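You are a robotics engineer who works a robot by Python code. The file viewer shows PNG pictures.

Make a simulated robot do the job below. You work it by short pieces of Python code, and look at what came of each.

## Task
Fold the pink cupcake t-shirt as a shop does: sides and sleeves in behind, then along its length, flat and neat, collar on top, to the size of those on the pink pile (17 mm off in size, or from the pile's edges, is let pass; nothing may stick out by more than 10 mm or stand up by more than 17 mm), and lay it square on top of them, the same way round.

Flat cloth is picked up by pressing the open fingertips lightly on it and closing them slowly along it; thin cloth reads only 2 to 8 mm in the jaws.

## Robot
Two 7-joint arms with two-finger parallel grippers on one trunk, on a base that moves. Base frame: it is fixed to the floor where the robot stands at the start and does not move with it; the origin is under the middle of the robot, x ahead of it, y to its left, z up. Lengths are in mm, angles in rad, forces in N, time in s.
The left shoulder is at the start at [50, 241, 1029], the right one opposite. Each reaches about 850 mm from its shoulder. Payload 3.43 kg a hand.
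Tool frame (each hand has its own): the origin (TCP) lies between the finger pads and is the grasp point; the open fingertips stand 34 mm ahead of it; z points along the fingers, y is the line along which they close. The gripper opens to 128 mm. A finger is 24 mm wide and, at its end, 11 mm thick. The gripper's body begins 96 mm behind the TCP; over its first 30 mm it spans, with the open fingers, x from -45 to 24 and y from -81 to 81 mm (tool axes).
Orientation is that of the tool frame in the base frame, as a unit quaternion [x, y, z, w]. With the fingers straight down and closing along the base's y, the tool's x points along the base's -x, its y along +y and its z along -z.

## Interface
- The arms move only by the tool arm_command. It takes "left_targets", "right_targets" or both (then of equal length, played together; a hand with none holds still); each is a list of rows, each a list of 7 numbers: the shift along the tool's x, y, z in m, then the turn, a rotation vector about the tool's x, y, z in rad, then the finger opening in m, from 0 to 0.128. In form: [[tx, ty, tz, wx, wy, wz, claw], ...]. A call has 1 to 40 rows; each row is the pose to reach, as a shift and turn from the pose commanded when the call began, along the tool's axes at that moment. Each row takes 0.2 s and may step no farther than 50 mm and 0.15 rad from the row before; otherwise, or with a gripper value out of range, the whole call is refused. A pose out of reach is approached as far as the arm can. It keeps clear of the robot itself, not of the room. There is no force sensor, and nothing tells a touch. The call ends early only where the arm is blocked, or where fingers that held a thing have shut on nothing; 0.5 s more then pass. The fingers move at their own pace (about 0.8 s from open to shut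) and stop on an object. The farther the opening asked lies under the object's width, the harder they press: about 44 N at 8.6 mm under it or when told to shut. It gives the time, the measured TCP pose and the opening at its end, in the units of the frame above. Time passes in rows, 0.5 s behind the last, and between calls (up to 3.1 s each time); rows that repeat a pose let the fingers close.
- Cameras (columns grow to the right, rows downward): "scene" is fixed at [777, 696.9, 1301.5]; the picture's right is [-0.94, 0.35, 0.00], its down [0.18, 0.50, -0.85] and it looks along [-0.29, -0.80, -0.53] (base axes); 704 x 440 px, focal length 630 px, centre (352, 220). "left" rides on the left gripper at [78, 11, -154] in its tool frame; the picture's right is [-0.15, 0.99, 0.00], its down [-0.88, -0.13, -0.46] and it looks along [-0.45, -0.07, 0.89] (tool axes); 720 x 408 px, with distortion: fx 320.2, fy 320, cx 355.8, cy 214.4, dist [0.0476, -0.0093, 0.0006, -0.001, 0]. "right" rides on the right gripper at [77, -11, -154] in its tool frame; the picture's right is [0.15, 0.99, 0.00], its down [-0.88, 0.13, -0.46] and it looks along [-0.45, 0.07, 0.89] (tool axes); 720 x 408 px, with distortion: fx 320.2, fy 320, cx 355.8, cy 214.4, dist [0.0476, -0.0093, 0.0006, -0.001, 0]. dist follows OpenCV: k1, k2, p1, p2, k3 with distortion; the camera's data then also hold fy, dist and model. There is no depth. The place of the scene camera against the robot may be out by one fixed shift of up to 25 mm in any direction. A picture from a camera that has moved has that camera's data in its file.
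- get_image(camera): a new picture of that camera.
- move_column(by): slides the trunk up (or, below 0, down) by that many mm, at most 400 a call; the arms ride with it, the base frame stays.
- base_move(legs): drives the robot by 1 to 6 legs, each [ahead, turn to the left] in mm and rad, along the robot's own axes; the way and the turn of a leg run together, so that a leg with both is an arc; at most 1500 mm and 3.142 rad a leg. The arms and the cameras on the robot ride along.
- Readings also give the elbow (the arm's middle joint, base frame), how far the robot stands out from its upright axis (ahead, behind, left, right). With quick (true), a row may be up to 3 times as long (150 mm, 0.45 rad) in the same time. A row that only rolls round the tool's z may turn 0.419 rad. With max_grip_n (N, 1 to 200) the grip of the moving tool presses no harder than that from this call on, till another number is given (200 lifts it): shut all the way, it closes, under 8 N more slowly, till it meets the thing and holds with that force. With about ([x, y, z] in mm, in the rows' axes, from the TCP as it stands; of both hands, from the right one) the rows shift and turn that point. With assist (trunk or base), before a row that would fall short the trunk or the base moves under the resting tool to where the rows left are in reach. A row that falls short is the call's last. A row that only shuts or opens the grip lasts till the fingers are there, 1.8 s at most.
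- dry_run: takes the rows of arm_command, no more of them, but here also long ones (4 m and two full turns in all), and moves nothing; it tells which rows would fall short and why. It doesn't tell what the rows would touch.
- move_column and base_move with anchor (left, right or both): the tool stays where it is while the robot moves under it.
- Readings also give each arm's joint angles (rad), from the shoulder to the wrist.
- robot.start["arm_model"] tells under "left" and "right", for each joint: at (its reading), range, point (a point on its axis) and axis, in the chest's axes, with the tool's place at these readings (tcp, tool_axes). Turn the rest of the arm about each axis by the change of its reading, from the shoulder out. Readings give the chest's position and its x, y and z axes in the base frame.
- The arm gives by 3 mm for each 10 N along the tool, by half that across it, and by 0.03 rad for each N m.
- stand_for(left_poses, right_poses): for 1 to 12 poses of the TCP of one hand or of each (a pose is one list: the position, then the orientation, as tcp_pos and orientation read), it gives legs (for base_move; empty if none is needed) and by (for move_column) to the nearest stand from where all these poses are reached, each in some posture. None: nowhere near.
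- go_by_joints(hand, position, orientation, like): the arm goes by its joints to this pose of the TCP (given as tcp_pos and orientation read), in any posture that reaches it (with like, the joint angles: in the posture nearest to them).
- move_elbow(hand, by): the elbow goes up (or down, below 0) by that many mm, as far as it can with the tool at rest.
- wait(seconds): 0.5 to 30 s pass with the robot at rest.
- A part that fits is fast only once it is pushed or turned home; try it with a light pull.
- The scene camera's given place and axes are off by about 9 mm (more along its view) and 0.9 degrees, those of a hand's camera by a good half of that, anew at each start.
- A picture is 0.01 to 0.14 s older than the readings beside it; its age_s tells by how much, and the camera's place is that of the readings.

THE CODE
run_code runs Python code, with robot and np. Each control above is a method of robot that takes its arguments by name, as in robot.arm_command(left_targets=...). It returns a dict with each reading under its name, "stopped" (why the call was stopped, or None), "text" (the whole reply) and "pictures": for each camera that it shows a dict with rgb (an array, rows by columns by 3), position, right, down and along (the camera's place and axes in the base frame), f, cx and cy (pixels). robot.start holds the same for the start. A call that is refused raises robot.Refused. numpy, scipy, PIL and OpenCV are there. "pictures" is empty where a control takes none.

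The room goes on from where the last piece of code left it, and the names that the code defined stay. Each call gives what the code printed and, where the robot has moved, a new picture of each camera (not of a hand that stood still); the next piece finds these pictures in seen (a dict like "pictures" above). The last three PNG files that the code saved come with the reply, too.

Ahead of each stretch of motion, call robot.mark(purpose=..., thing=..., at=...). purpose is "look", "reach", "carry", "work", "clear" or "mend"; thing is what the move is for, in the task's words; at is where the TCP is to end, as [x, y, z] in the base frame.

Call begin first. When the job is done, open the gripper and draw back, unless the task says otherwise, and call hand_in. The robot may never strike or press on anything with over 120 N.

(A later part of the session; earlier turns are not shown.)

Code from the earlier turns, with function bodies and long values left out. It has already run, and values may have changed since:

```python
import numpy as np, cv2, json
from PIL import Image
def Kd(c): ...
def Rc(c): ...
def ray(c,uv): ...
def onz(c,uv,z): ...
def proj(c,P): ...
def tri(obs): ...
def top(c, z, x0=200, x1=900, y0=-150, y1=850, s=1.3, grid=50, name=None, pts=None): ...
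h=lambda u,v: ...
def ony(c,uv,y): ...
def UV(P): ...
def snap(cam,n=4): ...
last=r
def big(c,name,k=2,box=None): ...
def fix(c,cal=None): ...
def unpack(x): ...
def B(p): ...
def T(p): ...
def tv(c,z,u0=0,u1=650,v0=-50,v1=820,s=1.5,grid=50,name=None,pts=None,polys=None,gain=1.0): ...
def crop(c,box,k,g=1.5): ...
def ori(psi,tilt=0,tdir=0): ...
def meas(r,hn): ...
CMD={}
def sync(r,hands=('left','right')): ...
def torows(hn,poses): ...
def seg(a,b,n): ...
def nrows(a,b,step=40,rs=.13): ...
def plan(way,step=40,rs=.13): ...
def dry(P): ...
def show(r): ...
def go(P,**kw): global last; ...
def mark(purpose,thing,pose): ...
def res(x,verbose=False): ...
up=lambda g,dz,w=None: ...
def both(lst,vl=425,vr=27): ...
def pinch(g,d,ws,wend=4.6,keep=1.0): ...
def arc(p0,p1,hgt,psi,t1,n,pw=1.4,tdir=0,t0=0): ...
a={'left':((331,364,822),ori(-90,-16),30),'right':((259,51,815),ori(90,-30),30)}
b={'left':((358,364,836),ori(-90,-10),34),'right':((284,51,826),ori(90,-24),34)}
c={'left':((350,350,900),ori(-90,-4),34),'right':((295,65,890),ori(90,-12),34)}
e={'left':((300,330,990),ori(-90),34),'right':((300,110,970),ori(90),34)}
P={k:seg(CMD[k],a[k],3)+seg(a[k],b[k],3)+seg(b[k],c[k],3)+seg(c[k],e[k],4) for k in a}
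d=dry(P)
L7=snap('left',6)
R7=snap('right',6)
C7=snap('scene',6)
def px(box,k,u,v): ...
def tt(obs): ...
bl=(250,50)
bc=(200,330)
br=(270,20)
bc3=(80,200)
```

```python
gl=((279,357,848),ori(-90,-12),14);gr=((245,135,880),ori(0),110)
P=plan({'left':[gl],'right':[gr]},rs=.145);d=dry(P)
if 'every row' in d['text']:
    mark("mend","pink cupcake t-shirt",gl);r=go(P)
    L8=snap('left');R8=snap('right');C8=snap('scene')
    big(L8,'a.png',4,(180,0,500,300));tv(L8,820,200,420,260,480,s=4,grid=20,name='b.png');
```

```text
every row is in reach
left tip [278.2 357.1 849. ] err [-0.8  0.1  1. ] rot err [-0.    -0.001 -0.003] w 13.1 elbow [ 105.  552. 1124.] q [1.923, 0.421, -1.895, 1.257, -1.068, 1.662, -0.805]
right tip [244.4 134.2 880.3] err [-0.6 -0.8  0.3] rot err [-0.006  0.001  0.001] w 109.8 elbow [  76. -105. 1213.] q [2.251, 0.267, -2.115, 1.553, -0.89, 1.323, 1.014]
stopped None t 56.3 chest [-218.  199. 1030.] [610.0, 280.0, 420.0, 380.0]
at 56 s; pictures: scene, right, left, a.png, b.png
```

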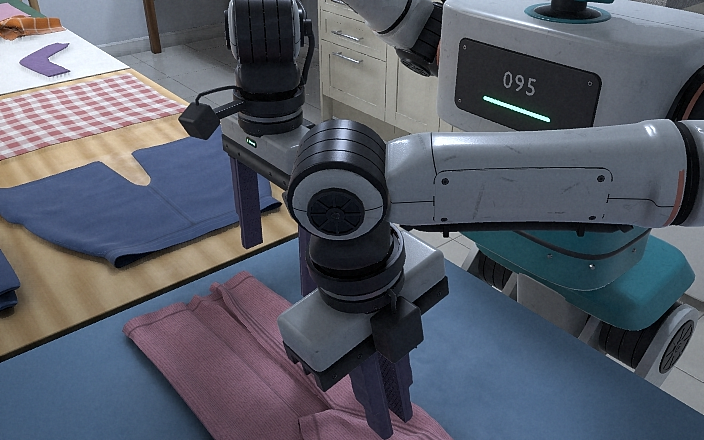

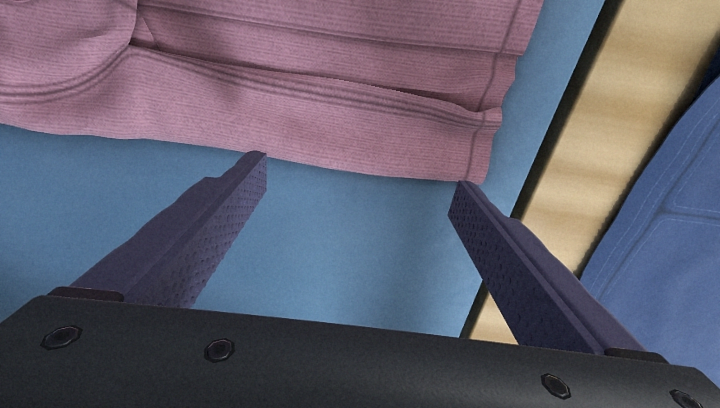

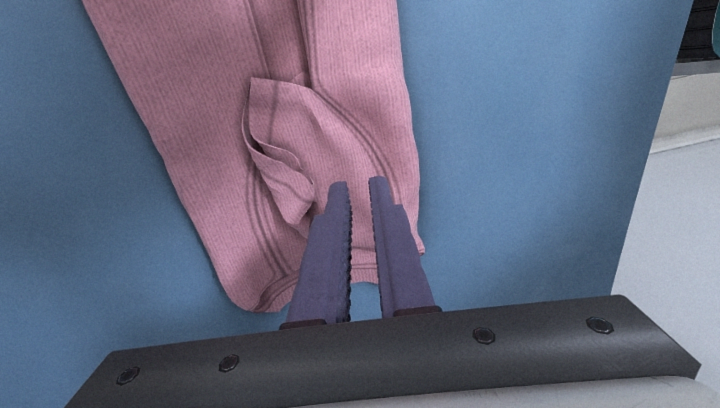

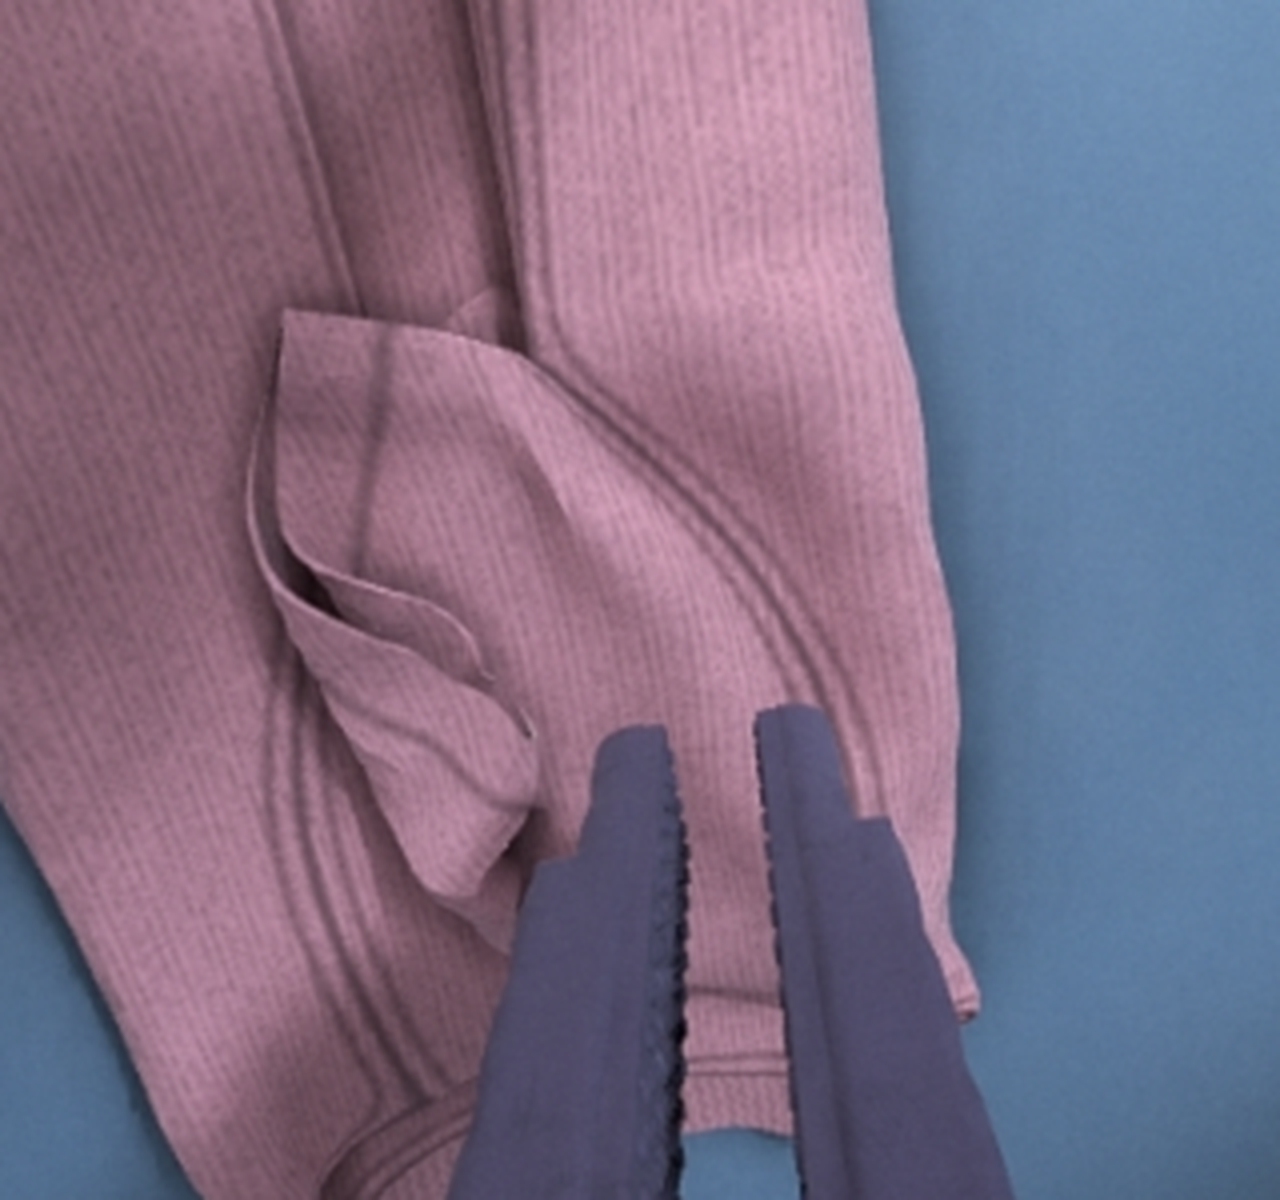

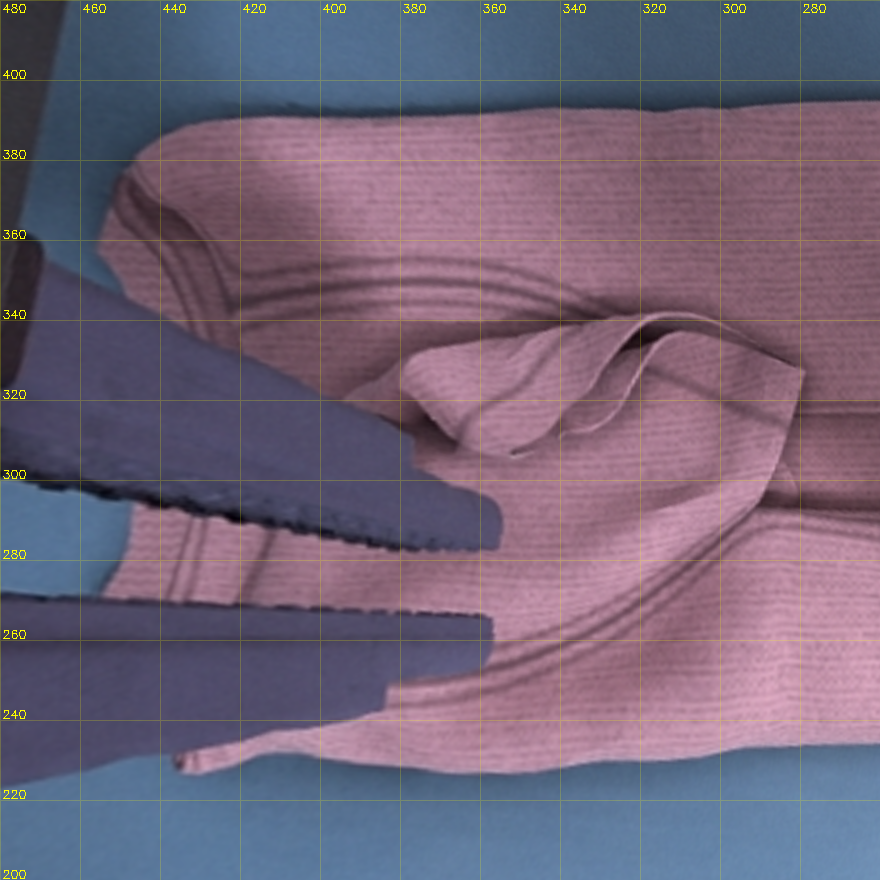

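```python
W={'left':[((282,353,821),ori(-90,-12),14),((335,354,821),ori(-90,-12),14),((360,356,826),ori(-90,-10),14),((364,356,865),ori(-90,-8),14)]}
P=plan(W,step=[12,10,9,20]);d=dry(P)
if 'every row' in d['text']:
    mark("mend","pink cupcake t-shirt",P['left'][-1]);r=go(P)
    L9=snap('left')
    big(L9,'a.png',4,(230,0,550,300));tv(L9,815,200,420,260,480,s=4,grid=20,name='b.png');
```

```text
every row is in reach
left tip [363.9 356.1 865.1] err [-0.1  0.1  0.1] rot err [ 0.002 -0.001 -0.003] w 13.1 elbow [ 128.  480. 1110.] q [1.855, 0.183, -1.878, 0.714, -1.134, 1.744, -1.077]
right tip [244.5 134.2 880.2] err [-0.5 -0.8  0.2] rot err [-0.006  0.001  0.001] w 109.8 elbow [  76. -105. 1213.] q [2.251, 0.269, -2.115, 1.552, -0.89, 1.323, 1.014]
stopped None t 60.1 chest [-218.  199. 1030.] [670.0, 280.0, 350.0, 380.0]
at 60 s; pictures: scene, left, a.png, b.png
```

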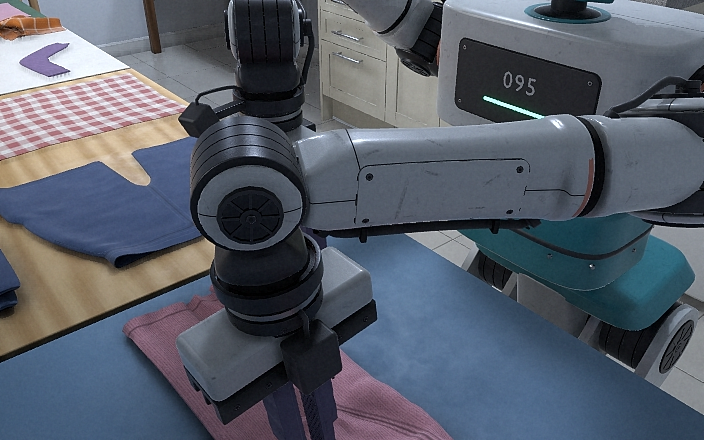

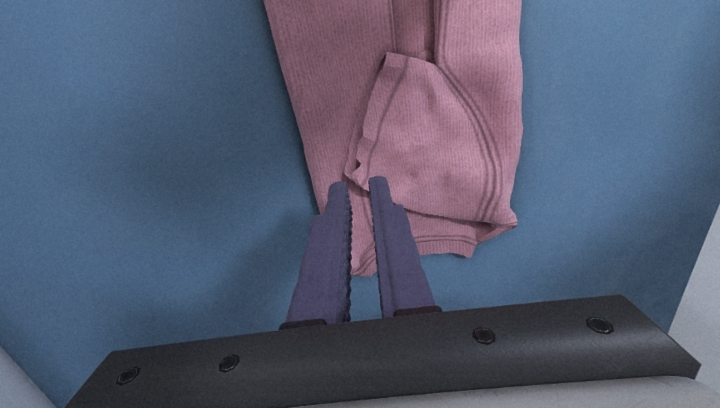

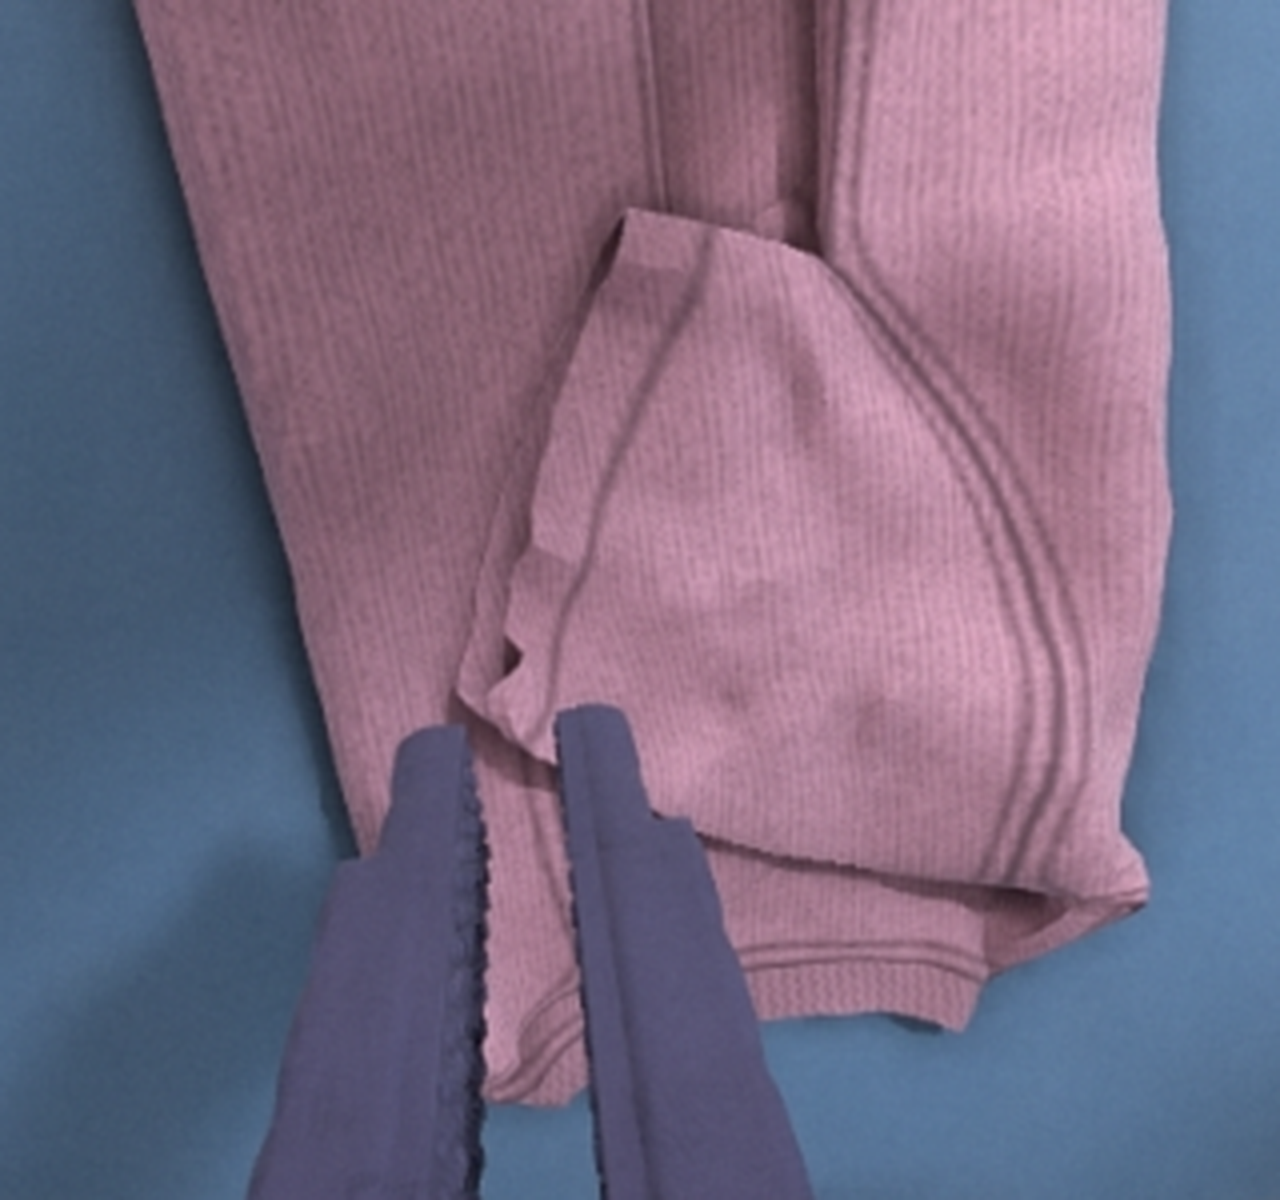

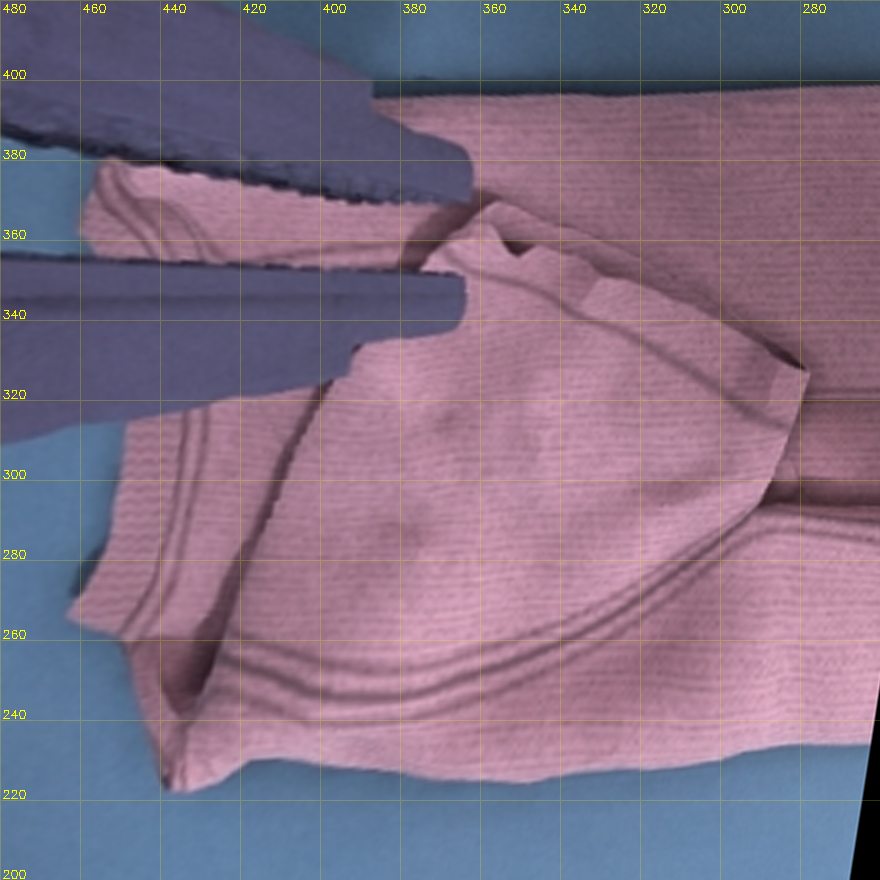

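```python
from scipy.ndimage import gaussian_filter as gf, uniform_filter as uf
def sweep(cams,box,zs,s=1.5,win=9,s1=.8,s2=5):
    sc=[]
    for z in zs:
        F=[];M=[]
        for c in cams:
            im=tv(c,z,*box,s=s,grid=0).astype(np.float32);g=np.log(im.mean(2)+5)
            m=(im[...,0]>im[...,2]*.95)&(im[...,0]>40)|((im[...,2]>im[...,0]*1.25)&(im[...,1]>im[...,0]*1.1))
            f=gf(g,s1*s)-gf(g,s2*s);F.append(f);M.append(gf(m.astype(float),win*s*.4)>.95)
        num=0;den=0
        for i in range(len(F)):
            for j in range(i):
                a,b=F[i],F[j];w=win*s*.6
                n=gf(a*b,w)/np.sqrt(gf(a*a,w)*gf(b*b,w)+1e-10);m=M[i]&M[j];num=num+n*m;den=den+m
        sc.append(np.where(den>0,num/np.maximum(den,1),-1))
    sc=np.array(sc);return np.array(zs)[sc.argmax(0)],sc.max(0)
def hmap(cams,box,zs,name,thr=.55,step=12,zv=815,**kw):
    Z,Q=sweep(cams,box,zs,**kw);s=kw.get('s',1.5);S=3.2
    im=tv(cams[0],zv,*box,s=S,grid=20)
    for u in np.arange(box[0]+6,box[1],step):
        for v in np.arange(box[2]+6,box[3],step):
            i,j=int((box[1]-u)*s),int((box[3]-v)*s)
            if 0<=i<Z.shape[0] and 0<=j<Z.shape[1] and Q[i,j]>thr:
                cv2.putText(im,str(int(Z[i,j]-800)),(int((box[3]-v)*S)-8,int((box[1]-u)*S)+4),0,.42,(0,255,0) if Q[i,j]>.75 else (255,255,255),1)
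    Image.fromarray(im).save(name)
hmap([L7,L8,R8,C7],(200,420,180,480),np.arange(798,850,1.5),'a.png')
hmap([R7,R8,C7],(200,420,10,300),np.arange(798,850,1.5),'b.png')
```

```text
at 60 s; pictures: a.png, b.png
```

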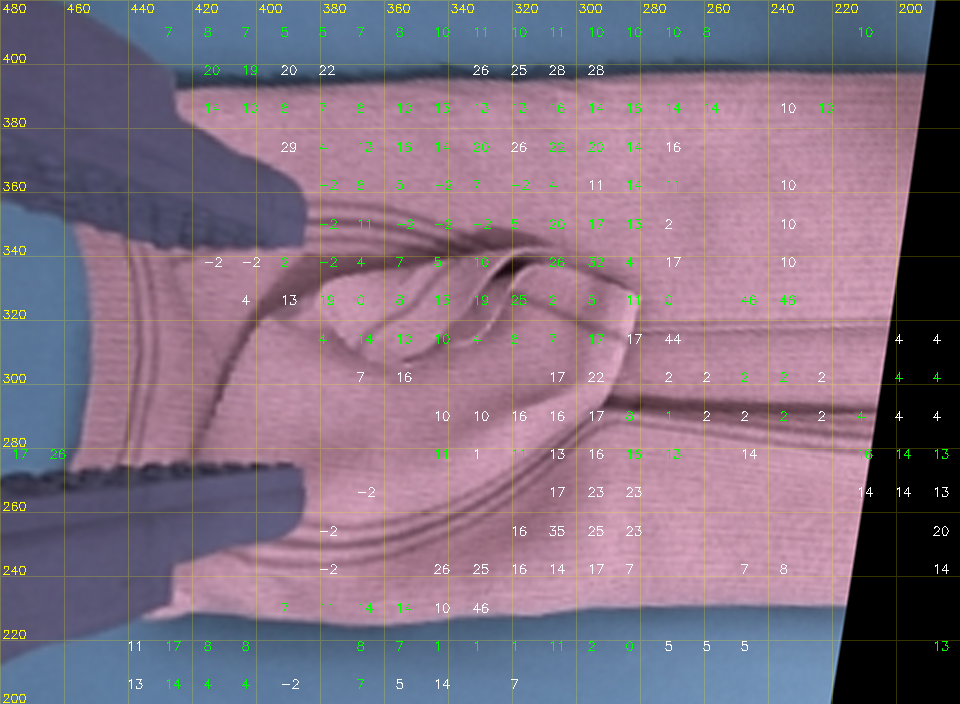

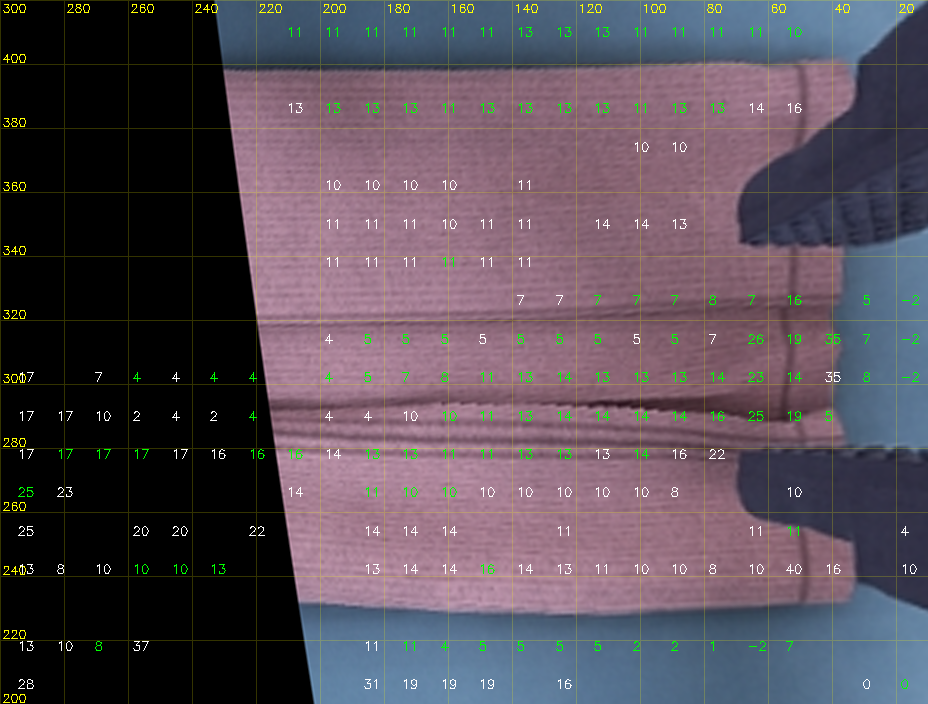

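```python
a={'left':((249,340,862),ori(0),100),'right':((247,135,850),ori(0),110)}
b={'left':((249,340,812.5),ori(0),100),'right':((246,135,808.5),ori(0),110)}
c={'left':((232,340,812),ori(0),100),'right':((235,135,808.5),ori(0),110)}
e={'left':((240,340,850),ori(0),100),'right':((240,135,846),ori(0),110)}
P=plan({k:[a[k],b[k],c[k],e[k]] for k in a},step=[40,15,4,15],rs=.145);d=dry(P)
if 'every row' in d['text']:
    mark("work","pink cupcake t-shirt",c['left']);r=go(P)
    L10=snap('left');R10=snap('right');C10=snap('scene')
    tv(L10,812,200,420,150,500,s=3.5,grid=20,name='a.png');tv(R10,810,200,420,0,350,s=3.5,grid=20,name='b.png');
```

```text
every row is in reach
left tip [240.2 339.8 850.1] err [ 0.2 -0.2  0.1] rot err [-0.002  0.002 -0.003] w 100.3 elbow [  65.  575. 1183.] q [2.19, 0.499, -2.107, 1.703, -1.049, 1.325, 0.983]
right tip [239.8 134.2 846.3] err [-0.2 -0.8  0.3] rot err [-0.006  0.001  0.001] w 109.8 elbow [  83. -106. 1202.] q [2.215, 0.269, -2.149, 1.609, -0.93, 1.244, 1.049]
stopped None t 65.3 chest [-218.  199. 1029.] [560.0, 280.0, 450.0, 380.0]
at 65 s; pictures: scene, right, left, a.png, b.png
```

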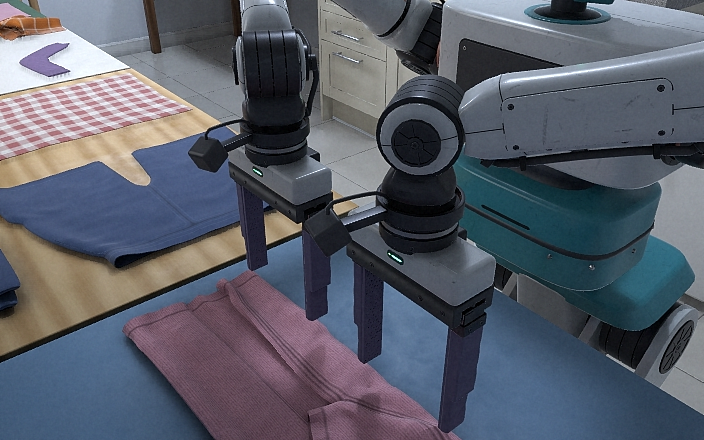

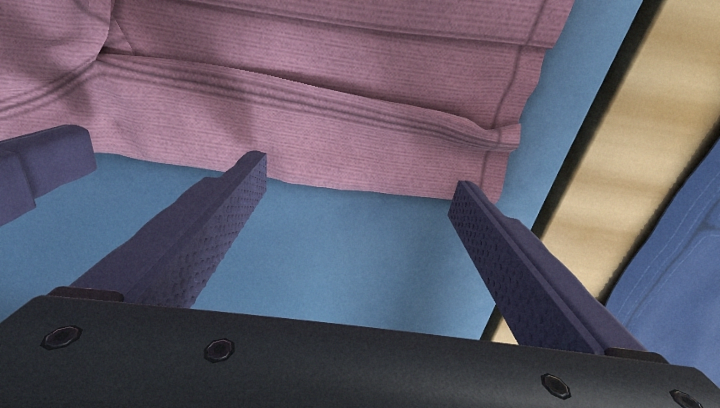

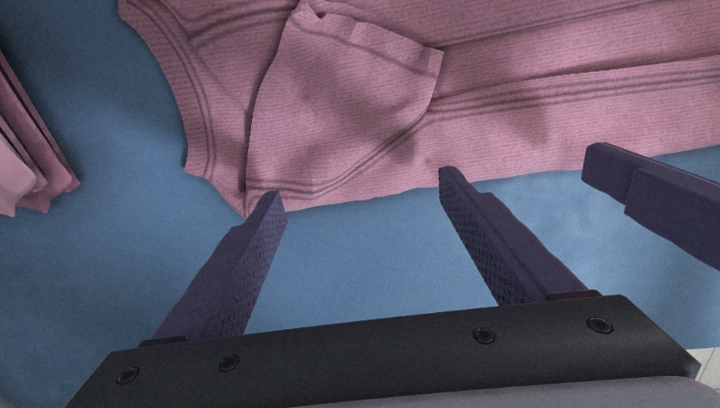

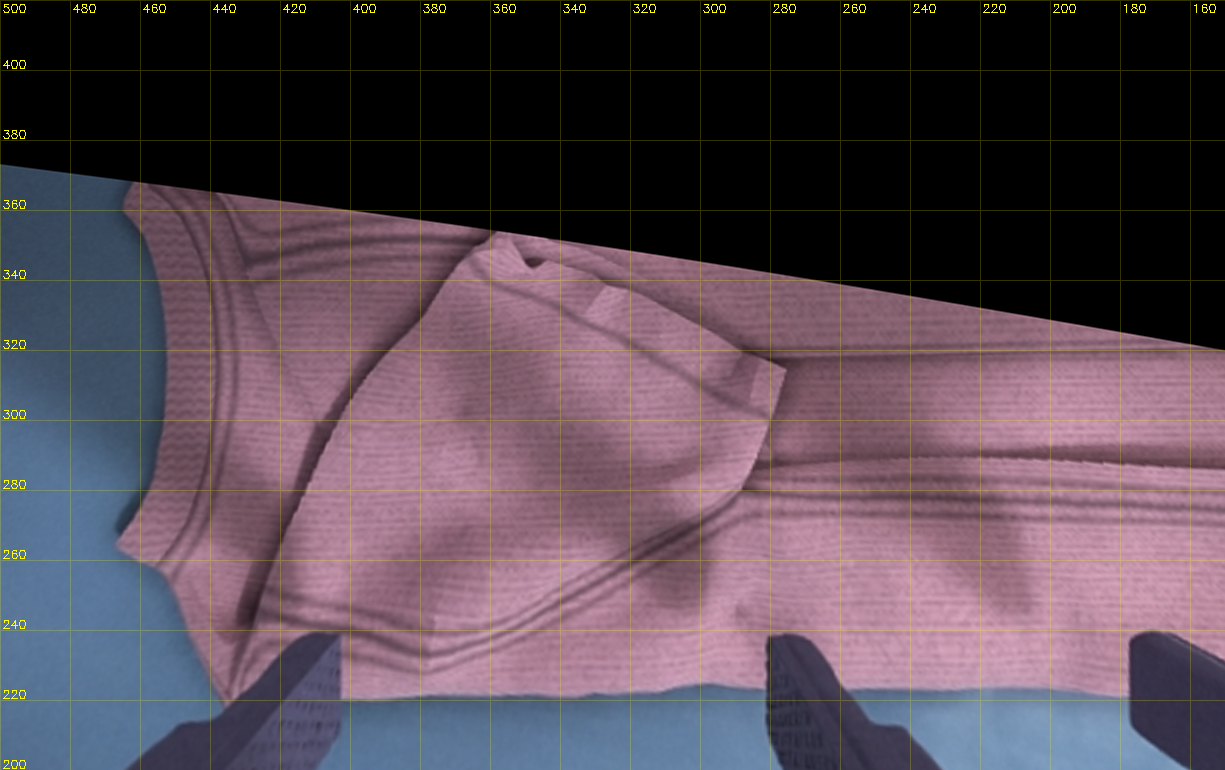

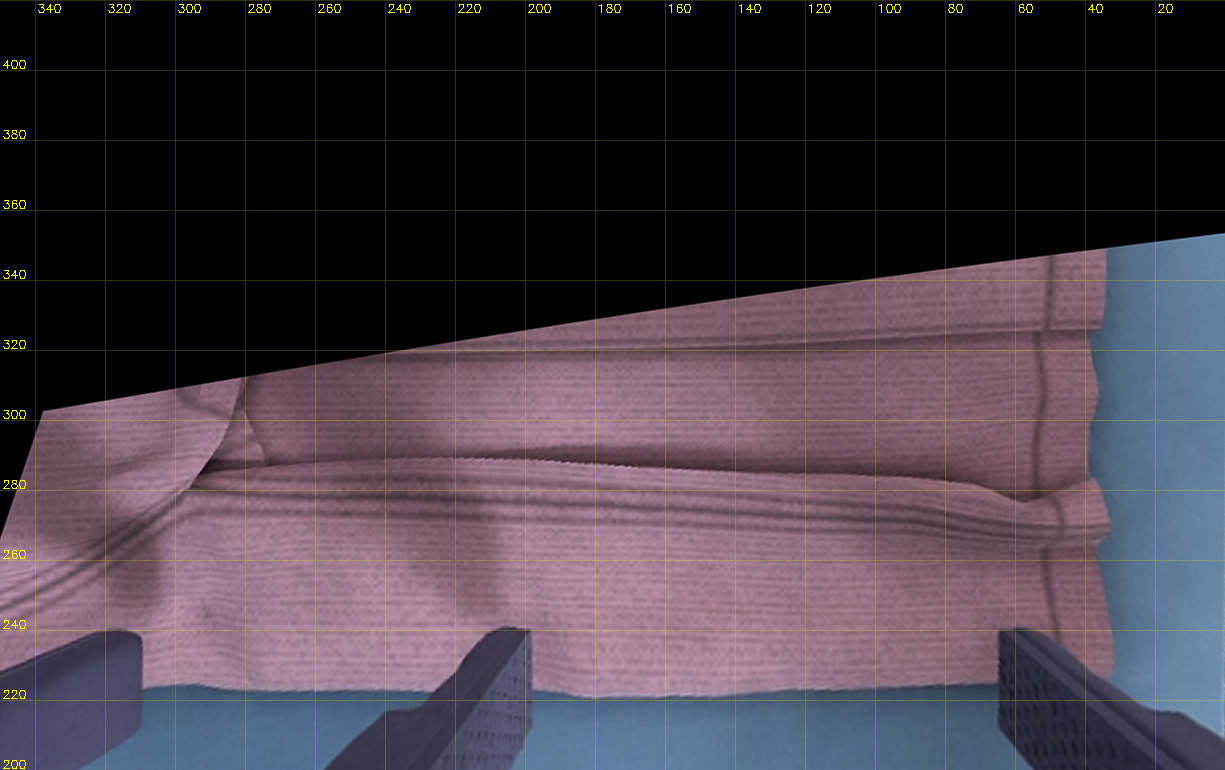

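```python
a={'left':((300,345,832),ori(0),80),'right':((251,135,826),ori(0),110)}
b={'left':((300,345,806.5),ori(0),80),'right':((251,135,803.8),ori(0),110)}
c0=np.array([310,251.]);c1=np.array([222,215.])
def swing(g,f):
    an=-np.pi/2*f;Rz=np.array([[np.cos(an),-np.sin(an)],[np.sin(an),np.cos(an)]])
    p=np.array(g[0],float);return (np.r_[c0+(c1-c0)*f+Rz@(p[:2]-c0),p[2]],ori(np.degrees(an)),g[2])
fs=[(1-np.cos(np.pi*i/22))/2*.4+.6*i/22 for i in range(1,23)]
P=plan({k:[a[k],b[k]] for k in a},step=[25,7])
P2={k:P[k]+[swing(b[k],f) for f in fs] for k in P}
d=dry(P2)
if 'every row' in d['text']:
    mark("reach","pink cupcake t-shirt",b['left']);r=go(P)
```

```text
every row is in reach
left tip [299.9 345.4 807.4] err [-0.1  0.4  0.9] rot err [ 0.001  0.004 -0.003] w 80.2 elbow [  95.  552. 1148.] q [2.03, 0.419, -2.121, 1.456, -1.094, 1.304, 0.845]
right tip [250.9 134.  805.1] err [-0.1 -1.   1.3] rot err [-0.004  0.001  0.001] w 109.8 elbow [  97. -100. 1182.] q [2.135, 0.248, -2.185, 1.59, -0.986, 1.173, 1.051]
stopped None t 67.2 chest [-218.  199. 1029.] [620.0, 280.0, 420.0, 370.0]
at 67 s; pictures: scene, right, left
```

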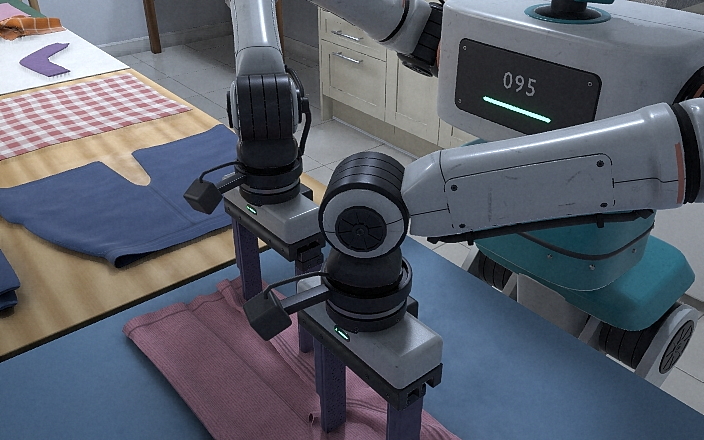

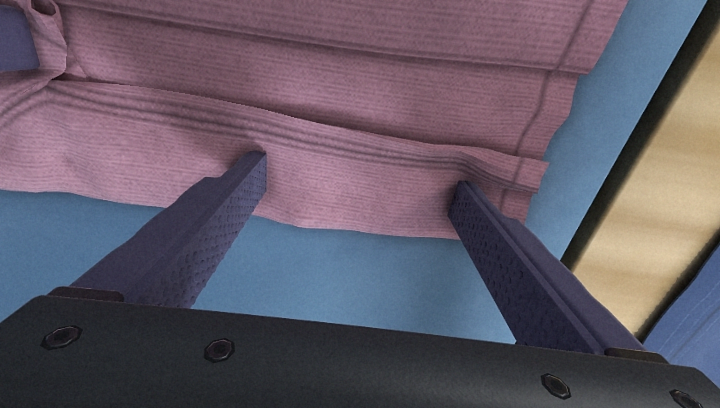

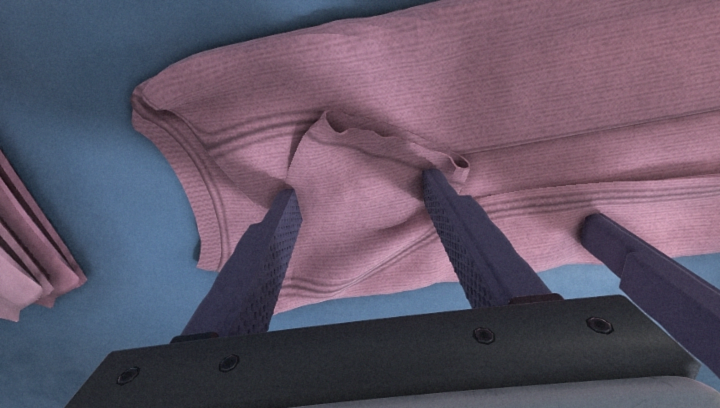

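```python
b['left']=up(b['left'],-.4)
SW={k:[swing(b[k],f) for f in fs] for k in b}
mark("work","pink cupcake t-shirt",SW['left'][-1]);r=go({k:v[:8] for k,v in SW.items()})
```

```text
left tip [318.8 325.8 806.8] err [-0.3  0.6  0.7] rot err [-0.001  0.003 -0.002] w 80.2 elbow [ 109.  532. 1134.] q [1.962, 0.351, -2.054, 1.332, -1.121, 1.351, 0.305]
right tip [171.4 167.1 805. ] err [ 0.2 -1.2  1.2] rot err [-0.001 -0.006  0.002] w 109.8 elbow [  71.  -72. 1227.] q [2.306, 0.152, -2.234, 1.85, -0.887, 0.995, 1.765]
stopped None t 69.3 chest [-218.  199. 1029.] [620.0, 280.0, 400.0, 340.0]
at 69 s; pictures: scene, right, left
```

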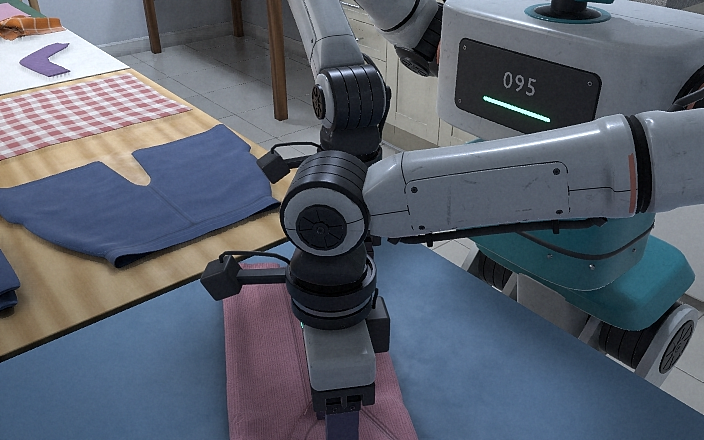

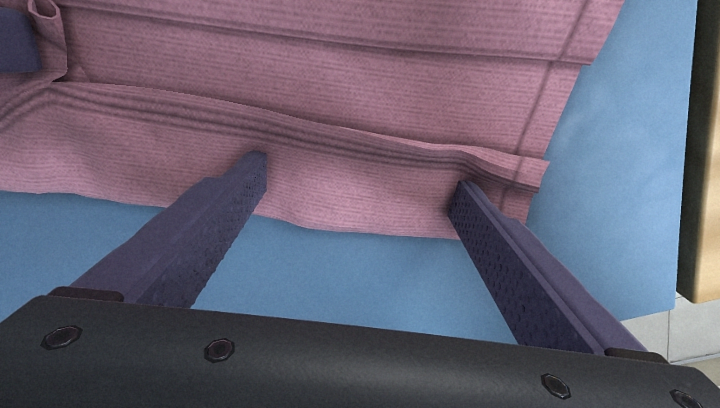

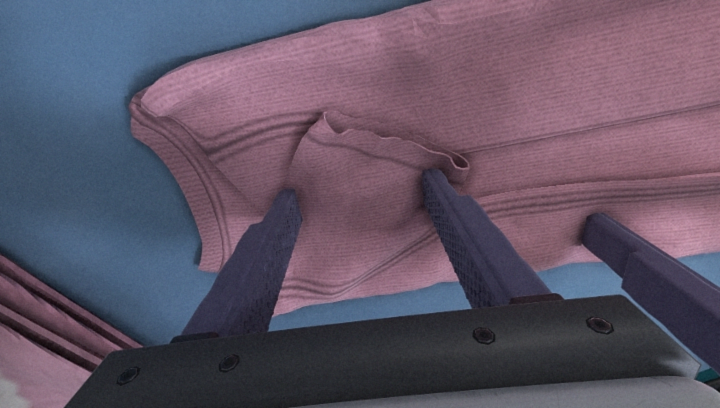

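```python
rest={k:v[8:] for k,v in SW.items()}
d=dry(rest)
if 'every row' in d['text']:
    mark("work","pink cupcake t-shirt",SW['left'][-1]);r=go(rest)
```

```text
every row is in reach
left tip [315.7 225.1 806.9] err [-0.3  0.1  0.8] rot err [ 0.004 -0.002  0.002] w 80.2 elbow [ 131.  459. 1110.] q [1.854, 0.112, -1.89, 1.154, -1.197, 1.436, -0.606]
right tip [105.6 272.5 804.9] err [-0.4 -1.5  1.1] rot err [ 0.001 -0.002 -0.004] w 109.8 elbow [  19.   52. 1260.] q [2.503, -0.25, -2.22, 1.768, -0.496, 0.846, 2.815]
stopped None t 72.8 chest [-218.  199. 1029.] [600.0, 280.0, 330.0, 300.0]
at 73 s; pictures: scene, right, left
```

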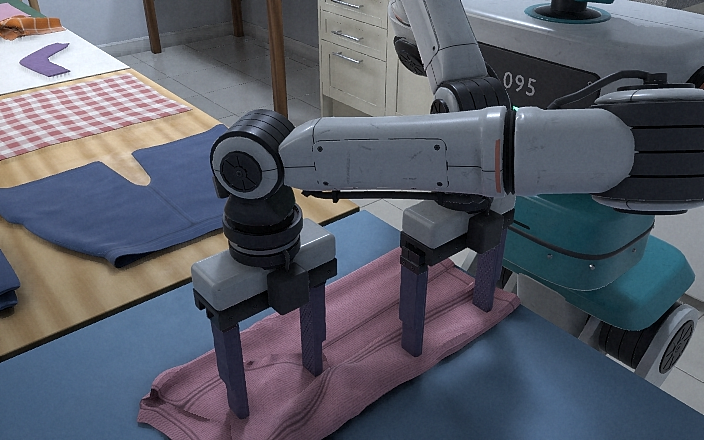

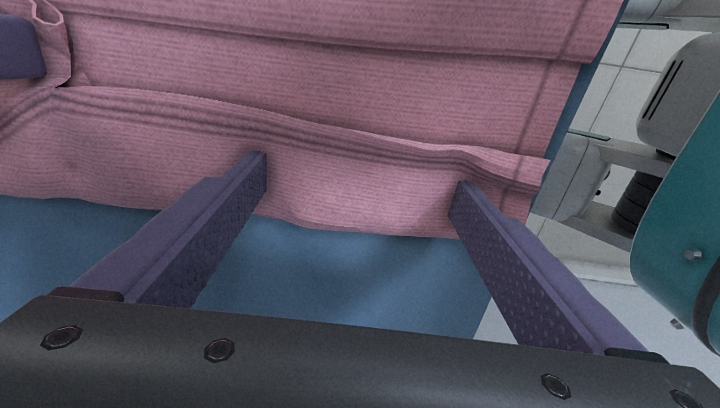

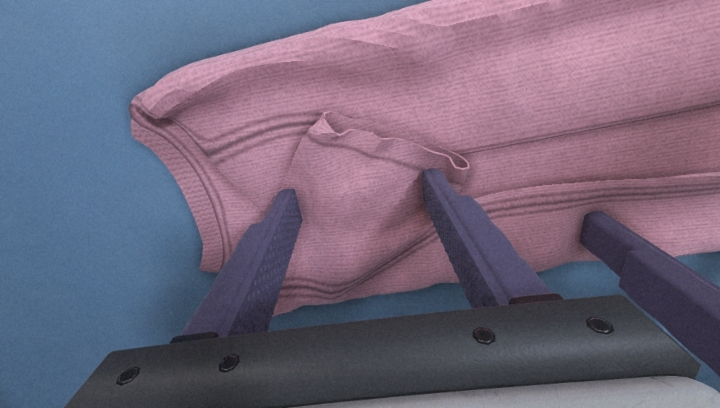

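```python
W={'left':[up(CMD['left'],40),((335,285,900),ori(-90,4,-90),60),((360,295,915),ori(-90,7,-90),36)],
   'right':[up(CMD['right'],40),((200,165,895),ori(-90,4,90),60),((355,140,915),ori(-90,7,90),36)]}
P=plan(W,step=[20,38,38]);d=dry(P)
if 'every row' in d['text']:
    mark("reach","pink cupcake t-shirt",W['left'][-1]);r=go(P)
    L11=snap('left');R11=snap('right');C11=snap('scene')
    tv(L11,810,0,470,90,350,s=2.5,grid=20,name='a.png');tv(R11,810,0,470,60,320,s=2.5,grid=20,name='b.png');tv(C11,810,-20,470,80,350,s=2.5,grid=20,name='c.png',gain=1.2);
```

```text
every row is in reach
left tip [359.9 295.  915. ] err [-0.1  0.   0. ] rot err [ 0.001  0.005 -0.002] w 36.4 elbow [ 115.  496. 1140.] q [1.958, 0.236, -1.805, 0.923, -1.087, 1.618, -0.902]
right tip [354.5 138.4 915.1] err [-0.5 -1.6  0.1] rot err [ 0.     0.003 -0.001] w 35.9 elbow [ 103.  -58. 1183.] q [2.131, 0.108, -2.204, 0.925, -0.698, 1.456, 2.185]
stopped None t 75.9 chest [-218.  199. 1029.] [640.0, 280.0, 360.0, 330.0]
at 76 s; pictures: scene, right, left, a.png, b.png, c.png
```

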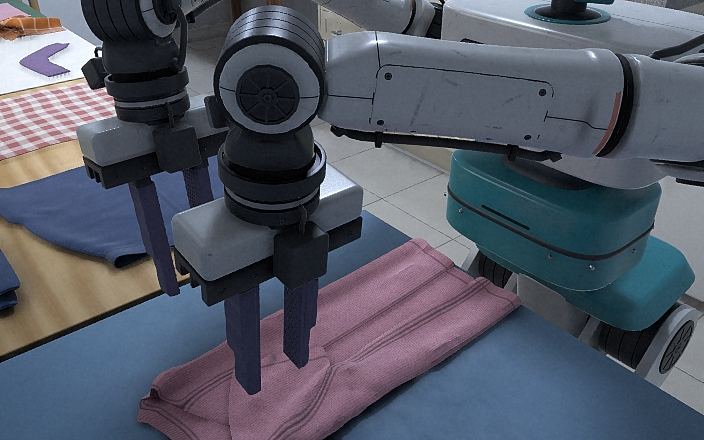

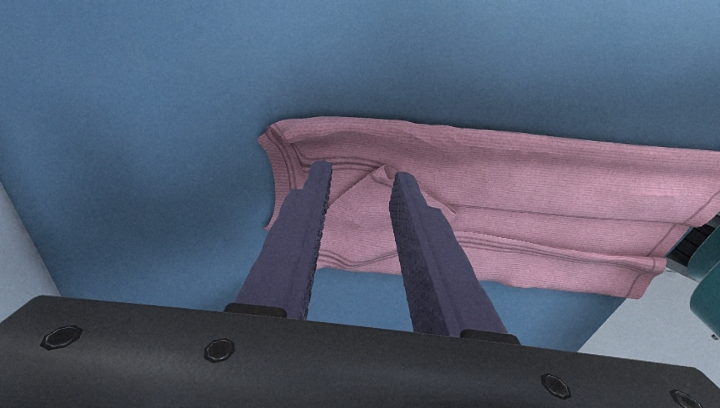

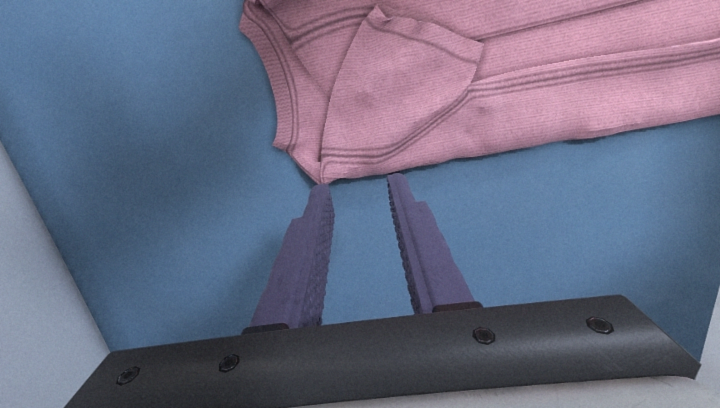

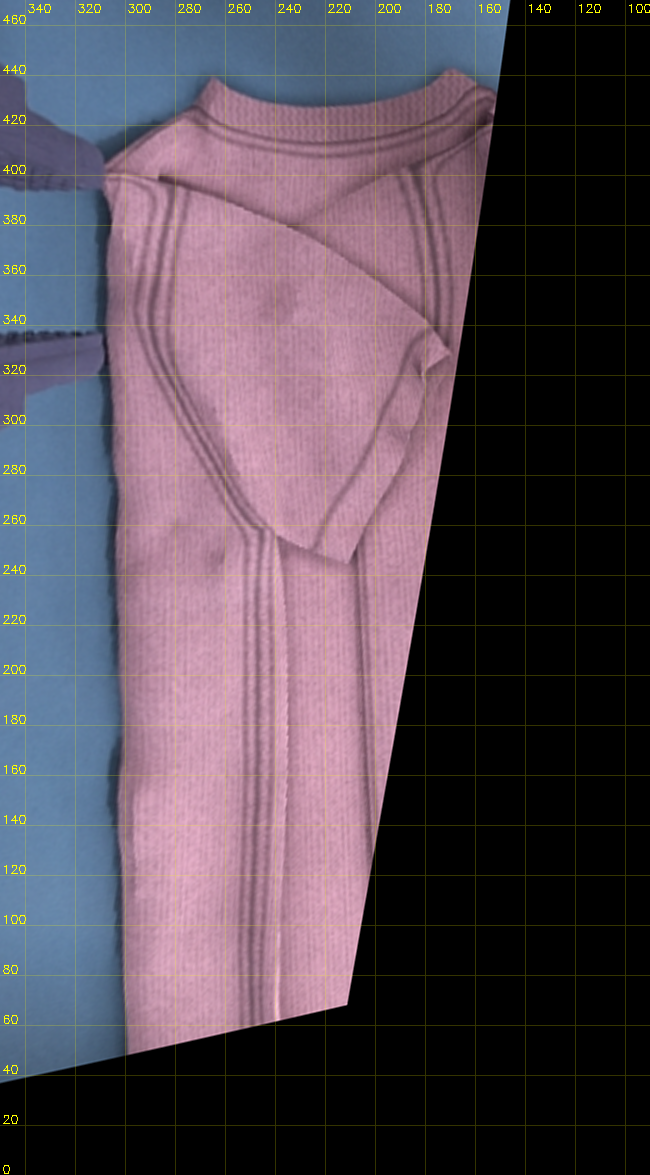

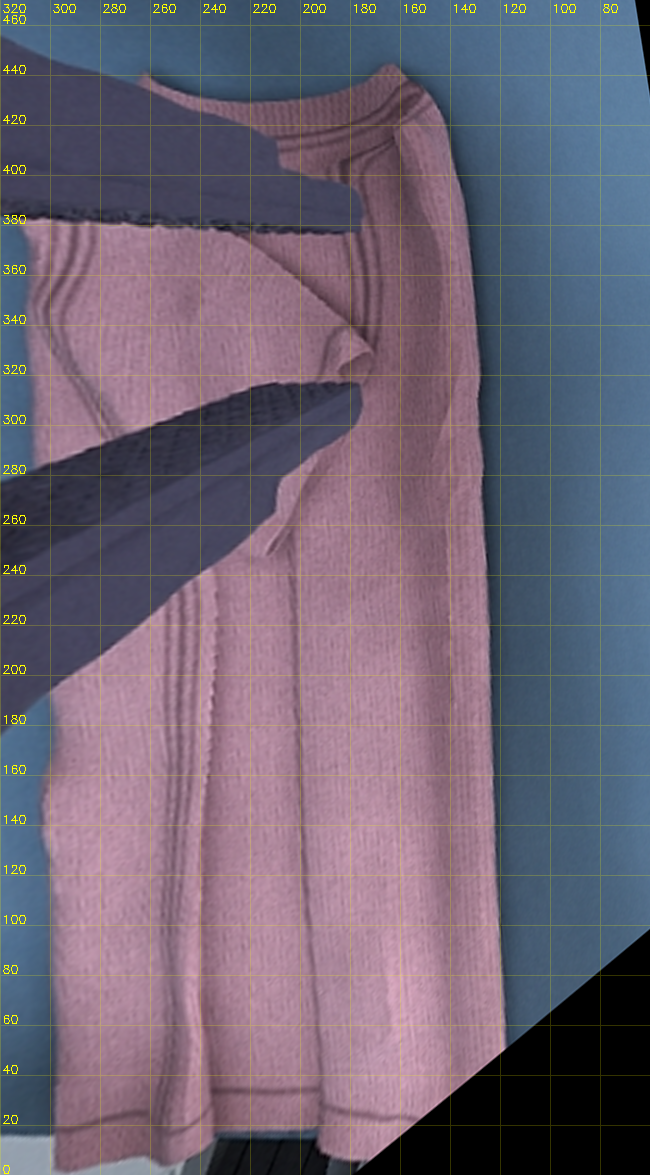

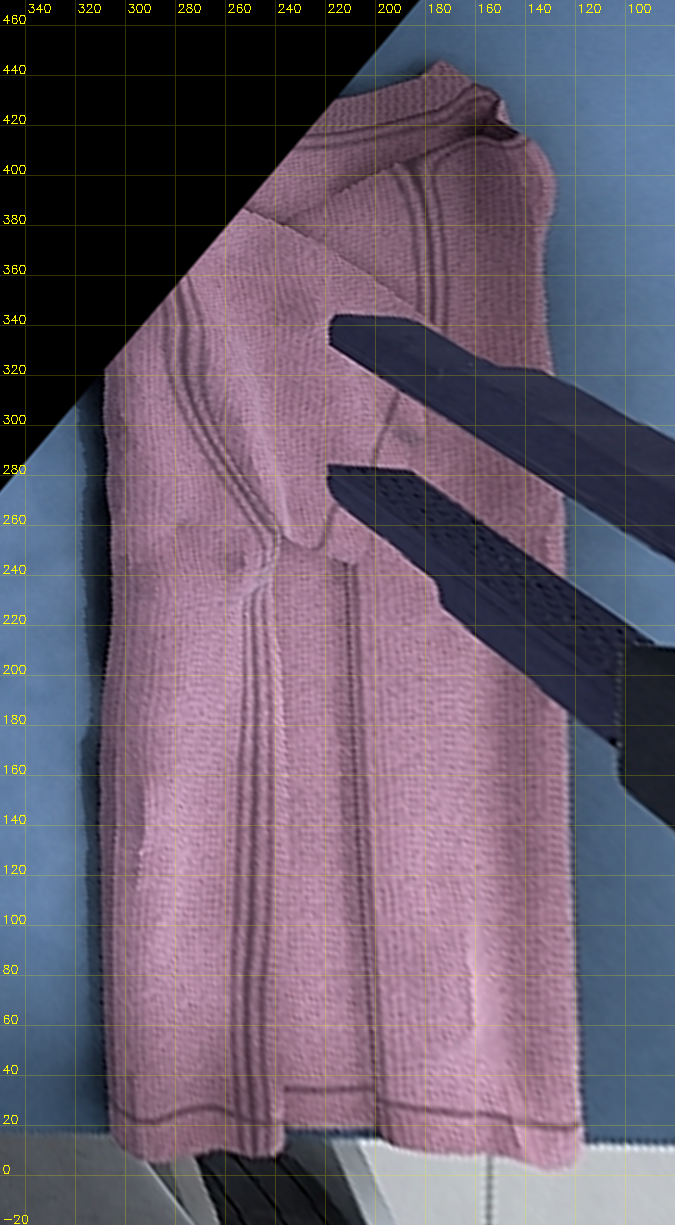

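```python
Cc=fix(C11);print('cabinet',T(onz(Cc,[h(668,237),h(1010,400),h(1128,460)],0)).round())
gl=((377,288,848),ori(-90,4,-90),34);gr=((393,152,848),ori(-90,4,90),34)
P=plan({'left':[gl],'right':[gr]},step=25);d=dry(P)
if 'every row' in d['text']:
    mark("reach","pink cupcake t-shirt",gl);r=go(P)
    L12=snap('left');R12=snap('right');C12=snap('scene')
    tv(L12,810,300,470,190,330,s=5,grid=10,name='a.png');tv(R12,815,300,470,100,240,s=5,grid=10,name='b.png');big(C11,'c.png',7,(120,350,280,440))
```

```text
cabinet [[-1409. -1871.     0.]
 [-1389.  -708.     0.]
 [-1372.  -413.     0.]]
every row is in reach
left tip [376.7 287.8 847.8] err [-0.3 -0.2 -0.2] rot err [-0.002 -0.002 -0.   ] w 33.3 elbow [ 129.  477. 1110.] q [1.854, 0.175, -1.855, 0.883, -1.152, 1.527, -0.909]
right tip [392.5 151.  847.7] err [-0.5 -1.  -0.3] rot err [-0.     0.003 -0.003] w 33.0 elbow [ 129.  -12. 1122.] q [1.913, -0.04, -2.187, 0.634, -0.806, 1.477, 2.117]
stopped None t 77.2 chest [-218.  199. 1029.] [680.0, 280.0, 350.0, 300.0]
at 77 s; pictures: scene, right, left, a.png, b.png, c.png
```

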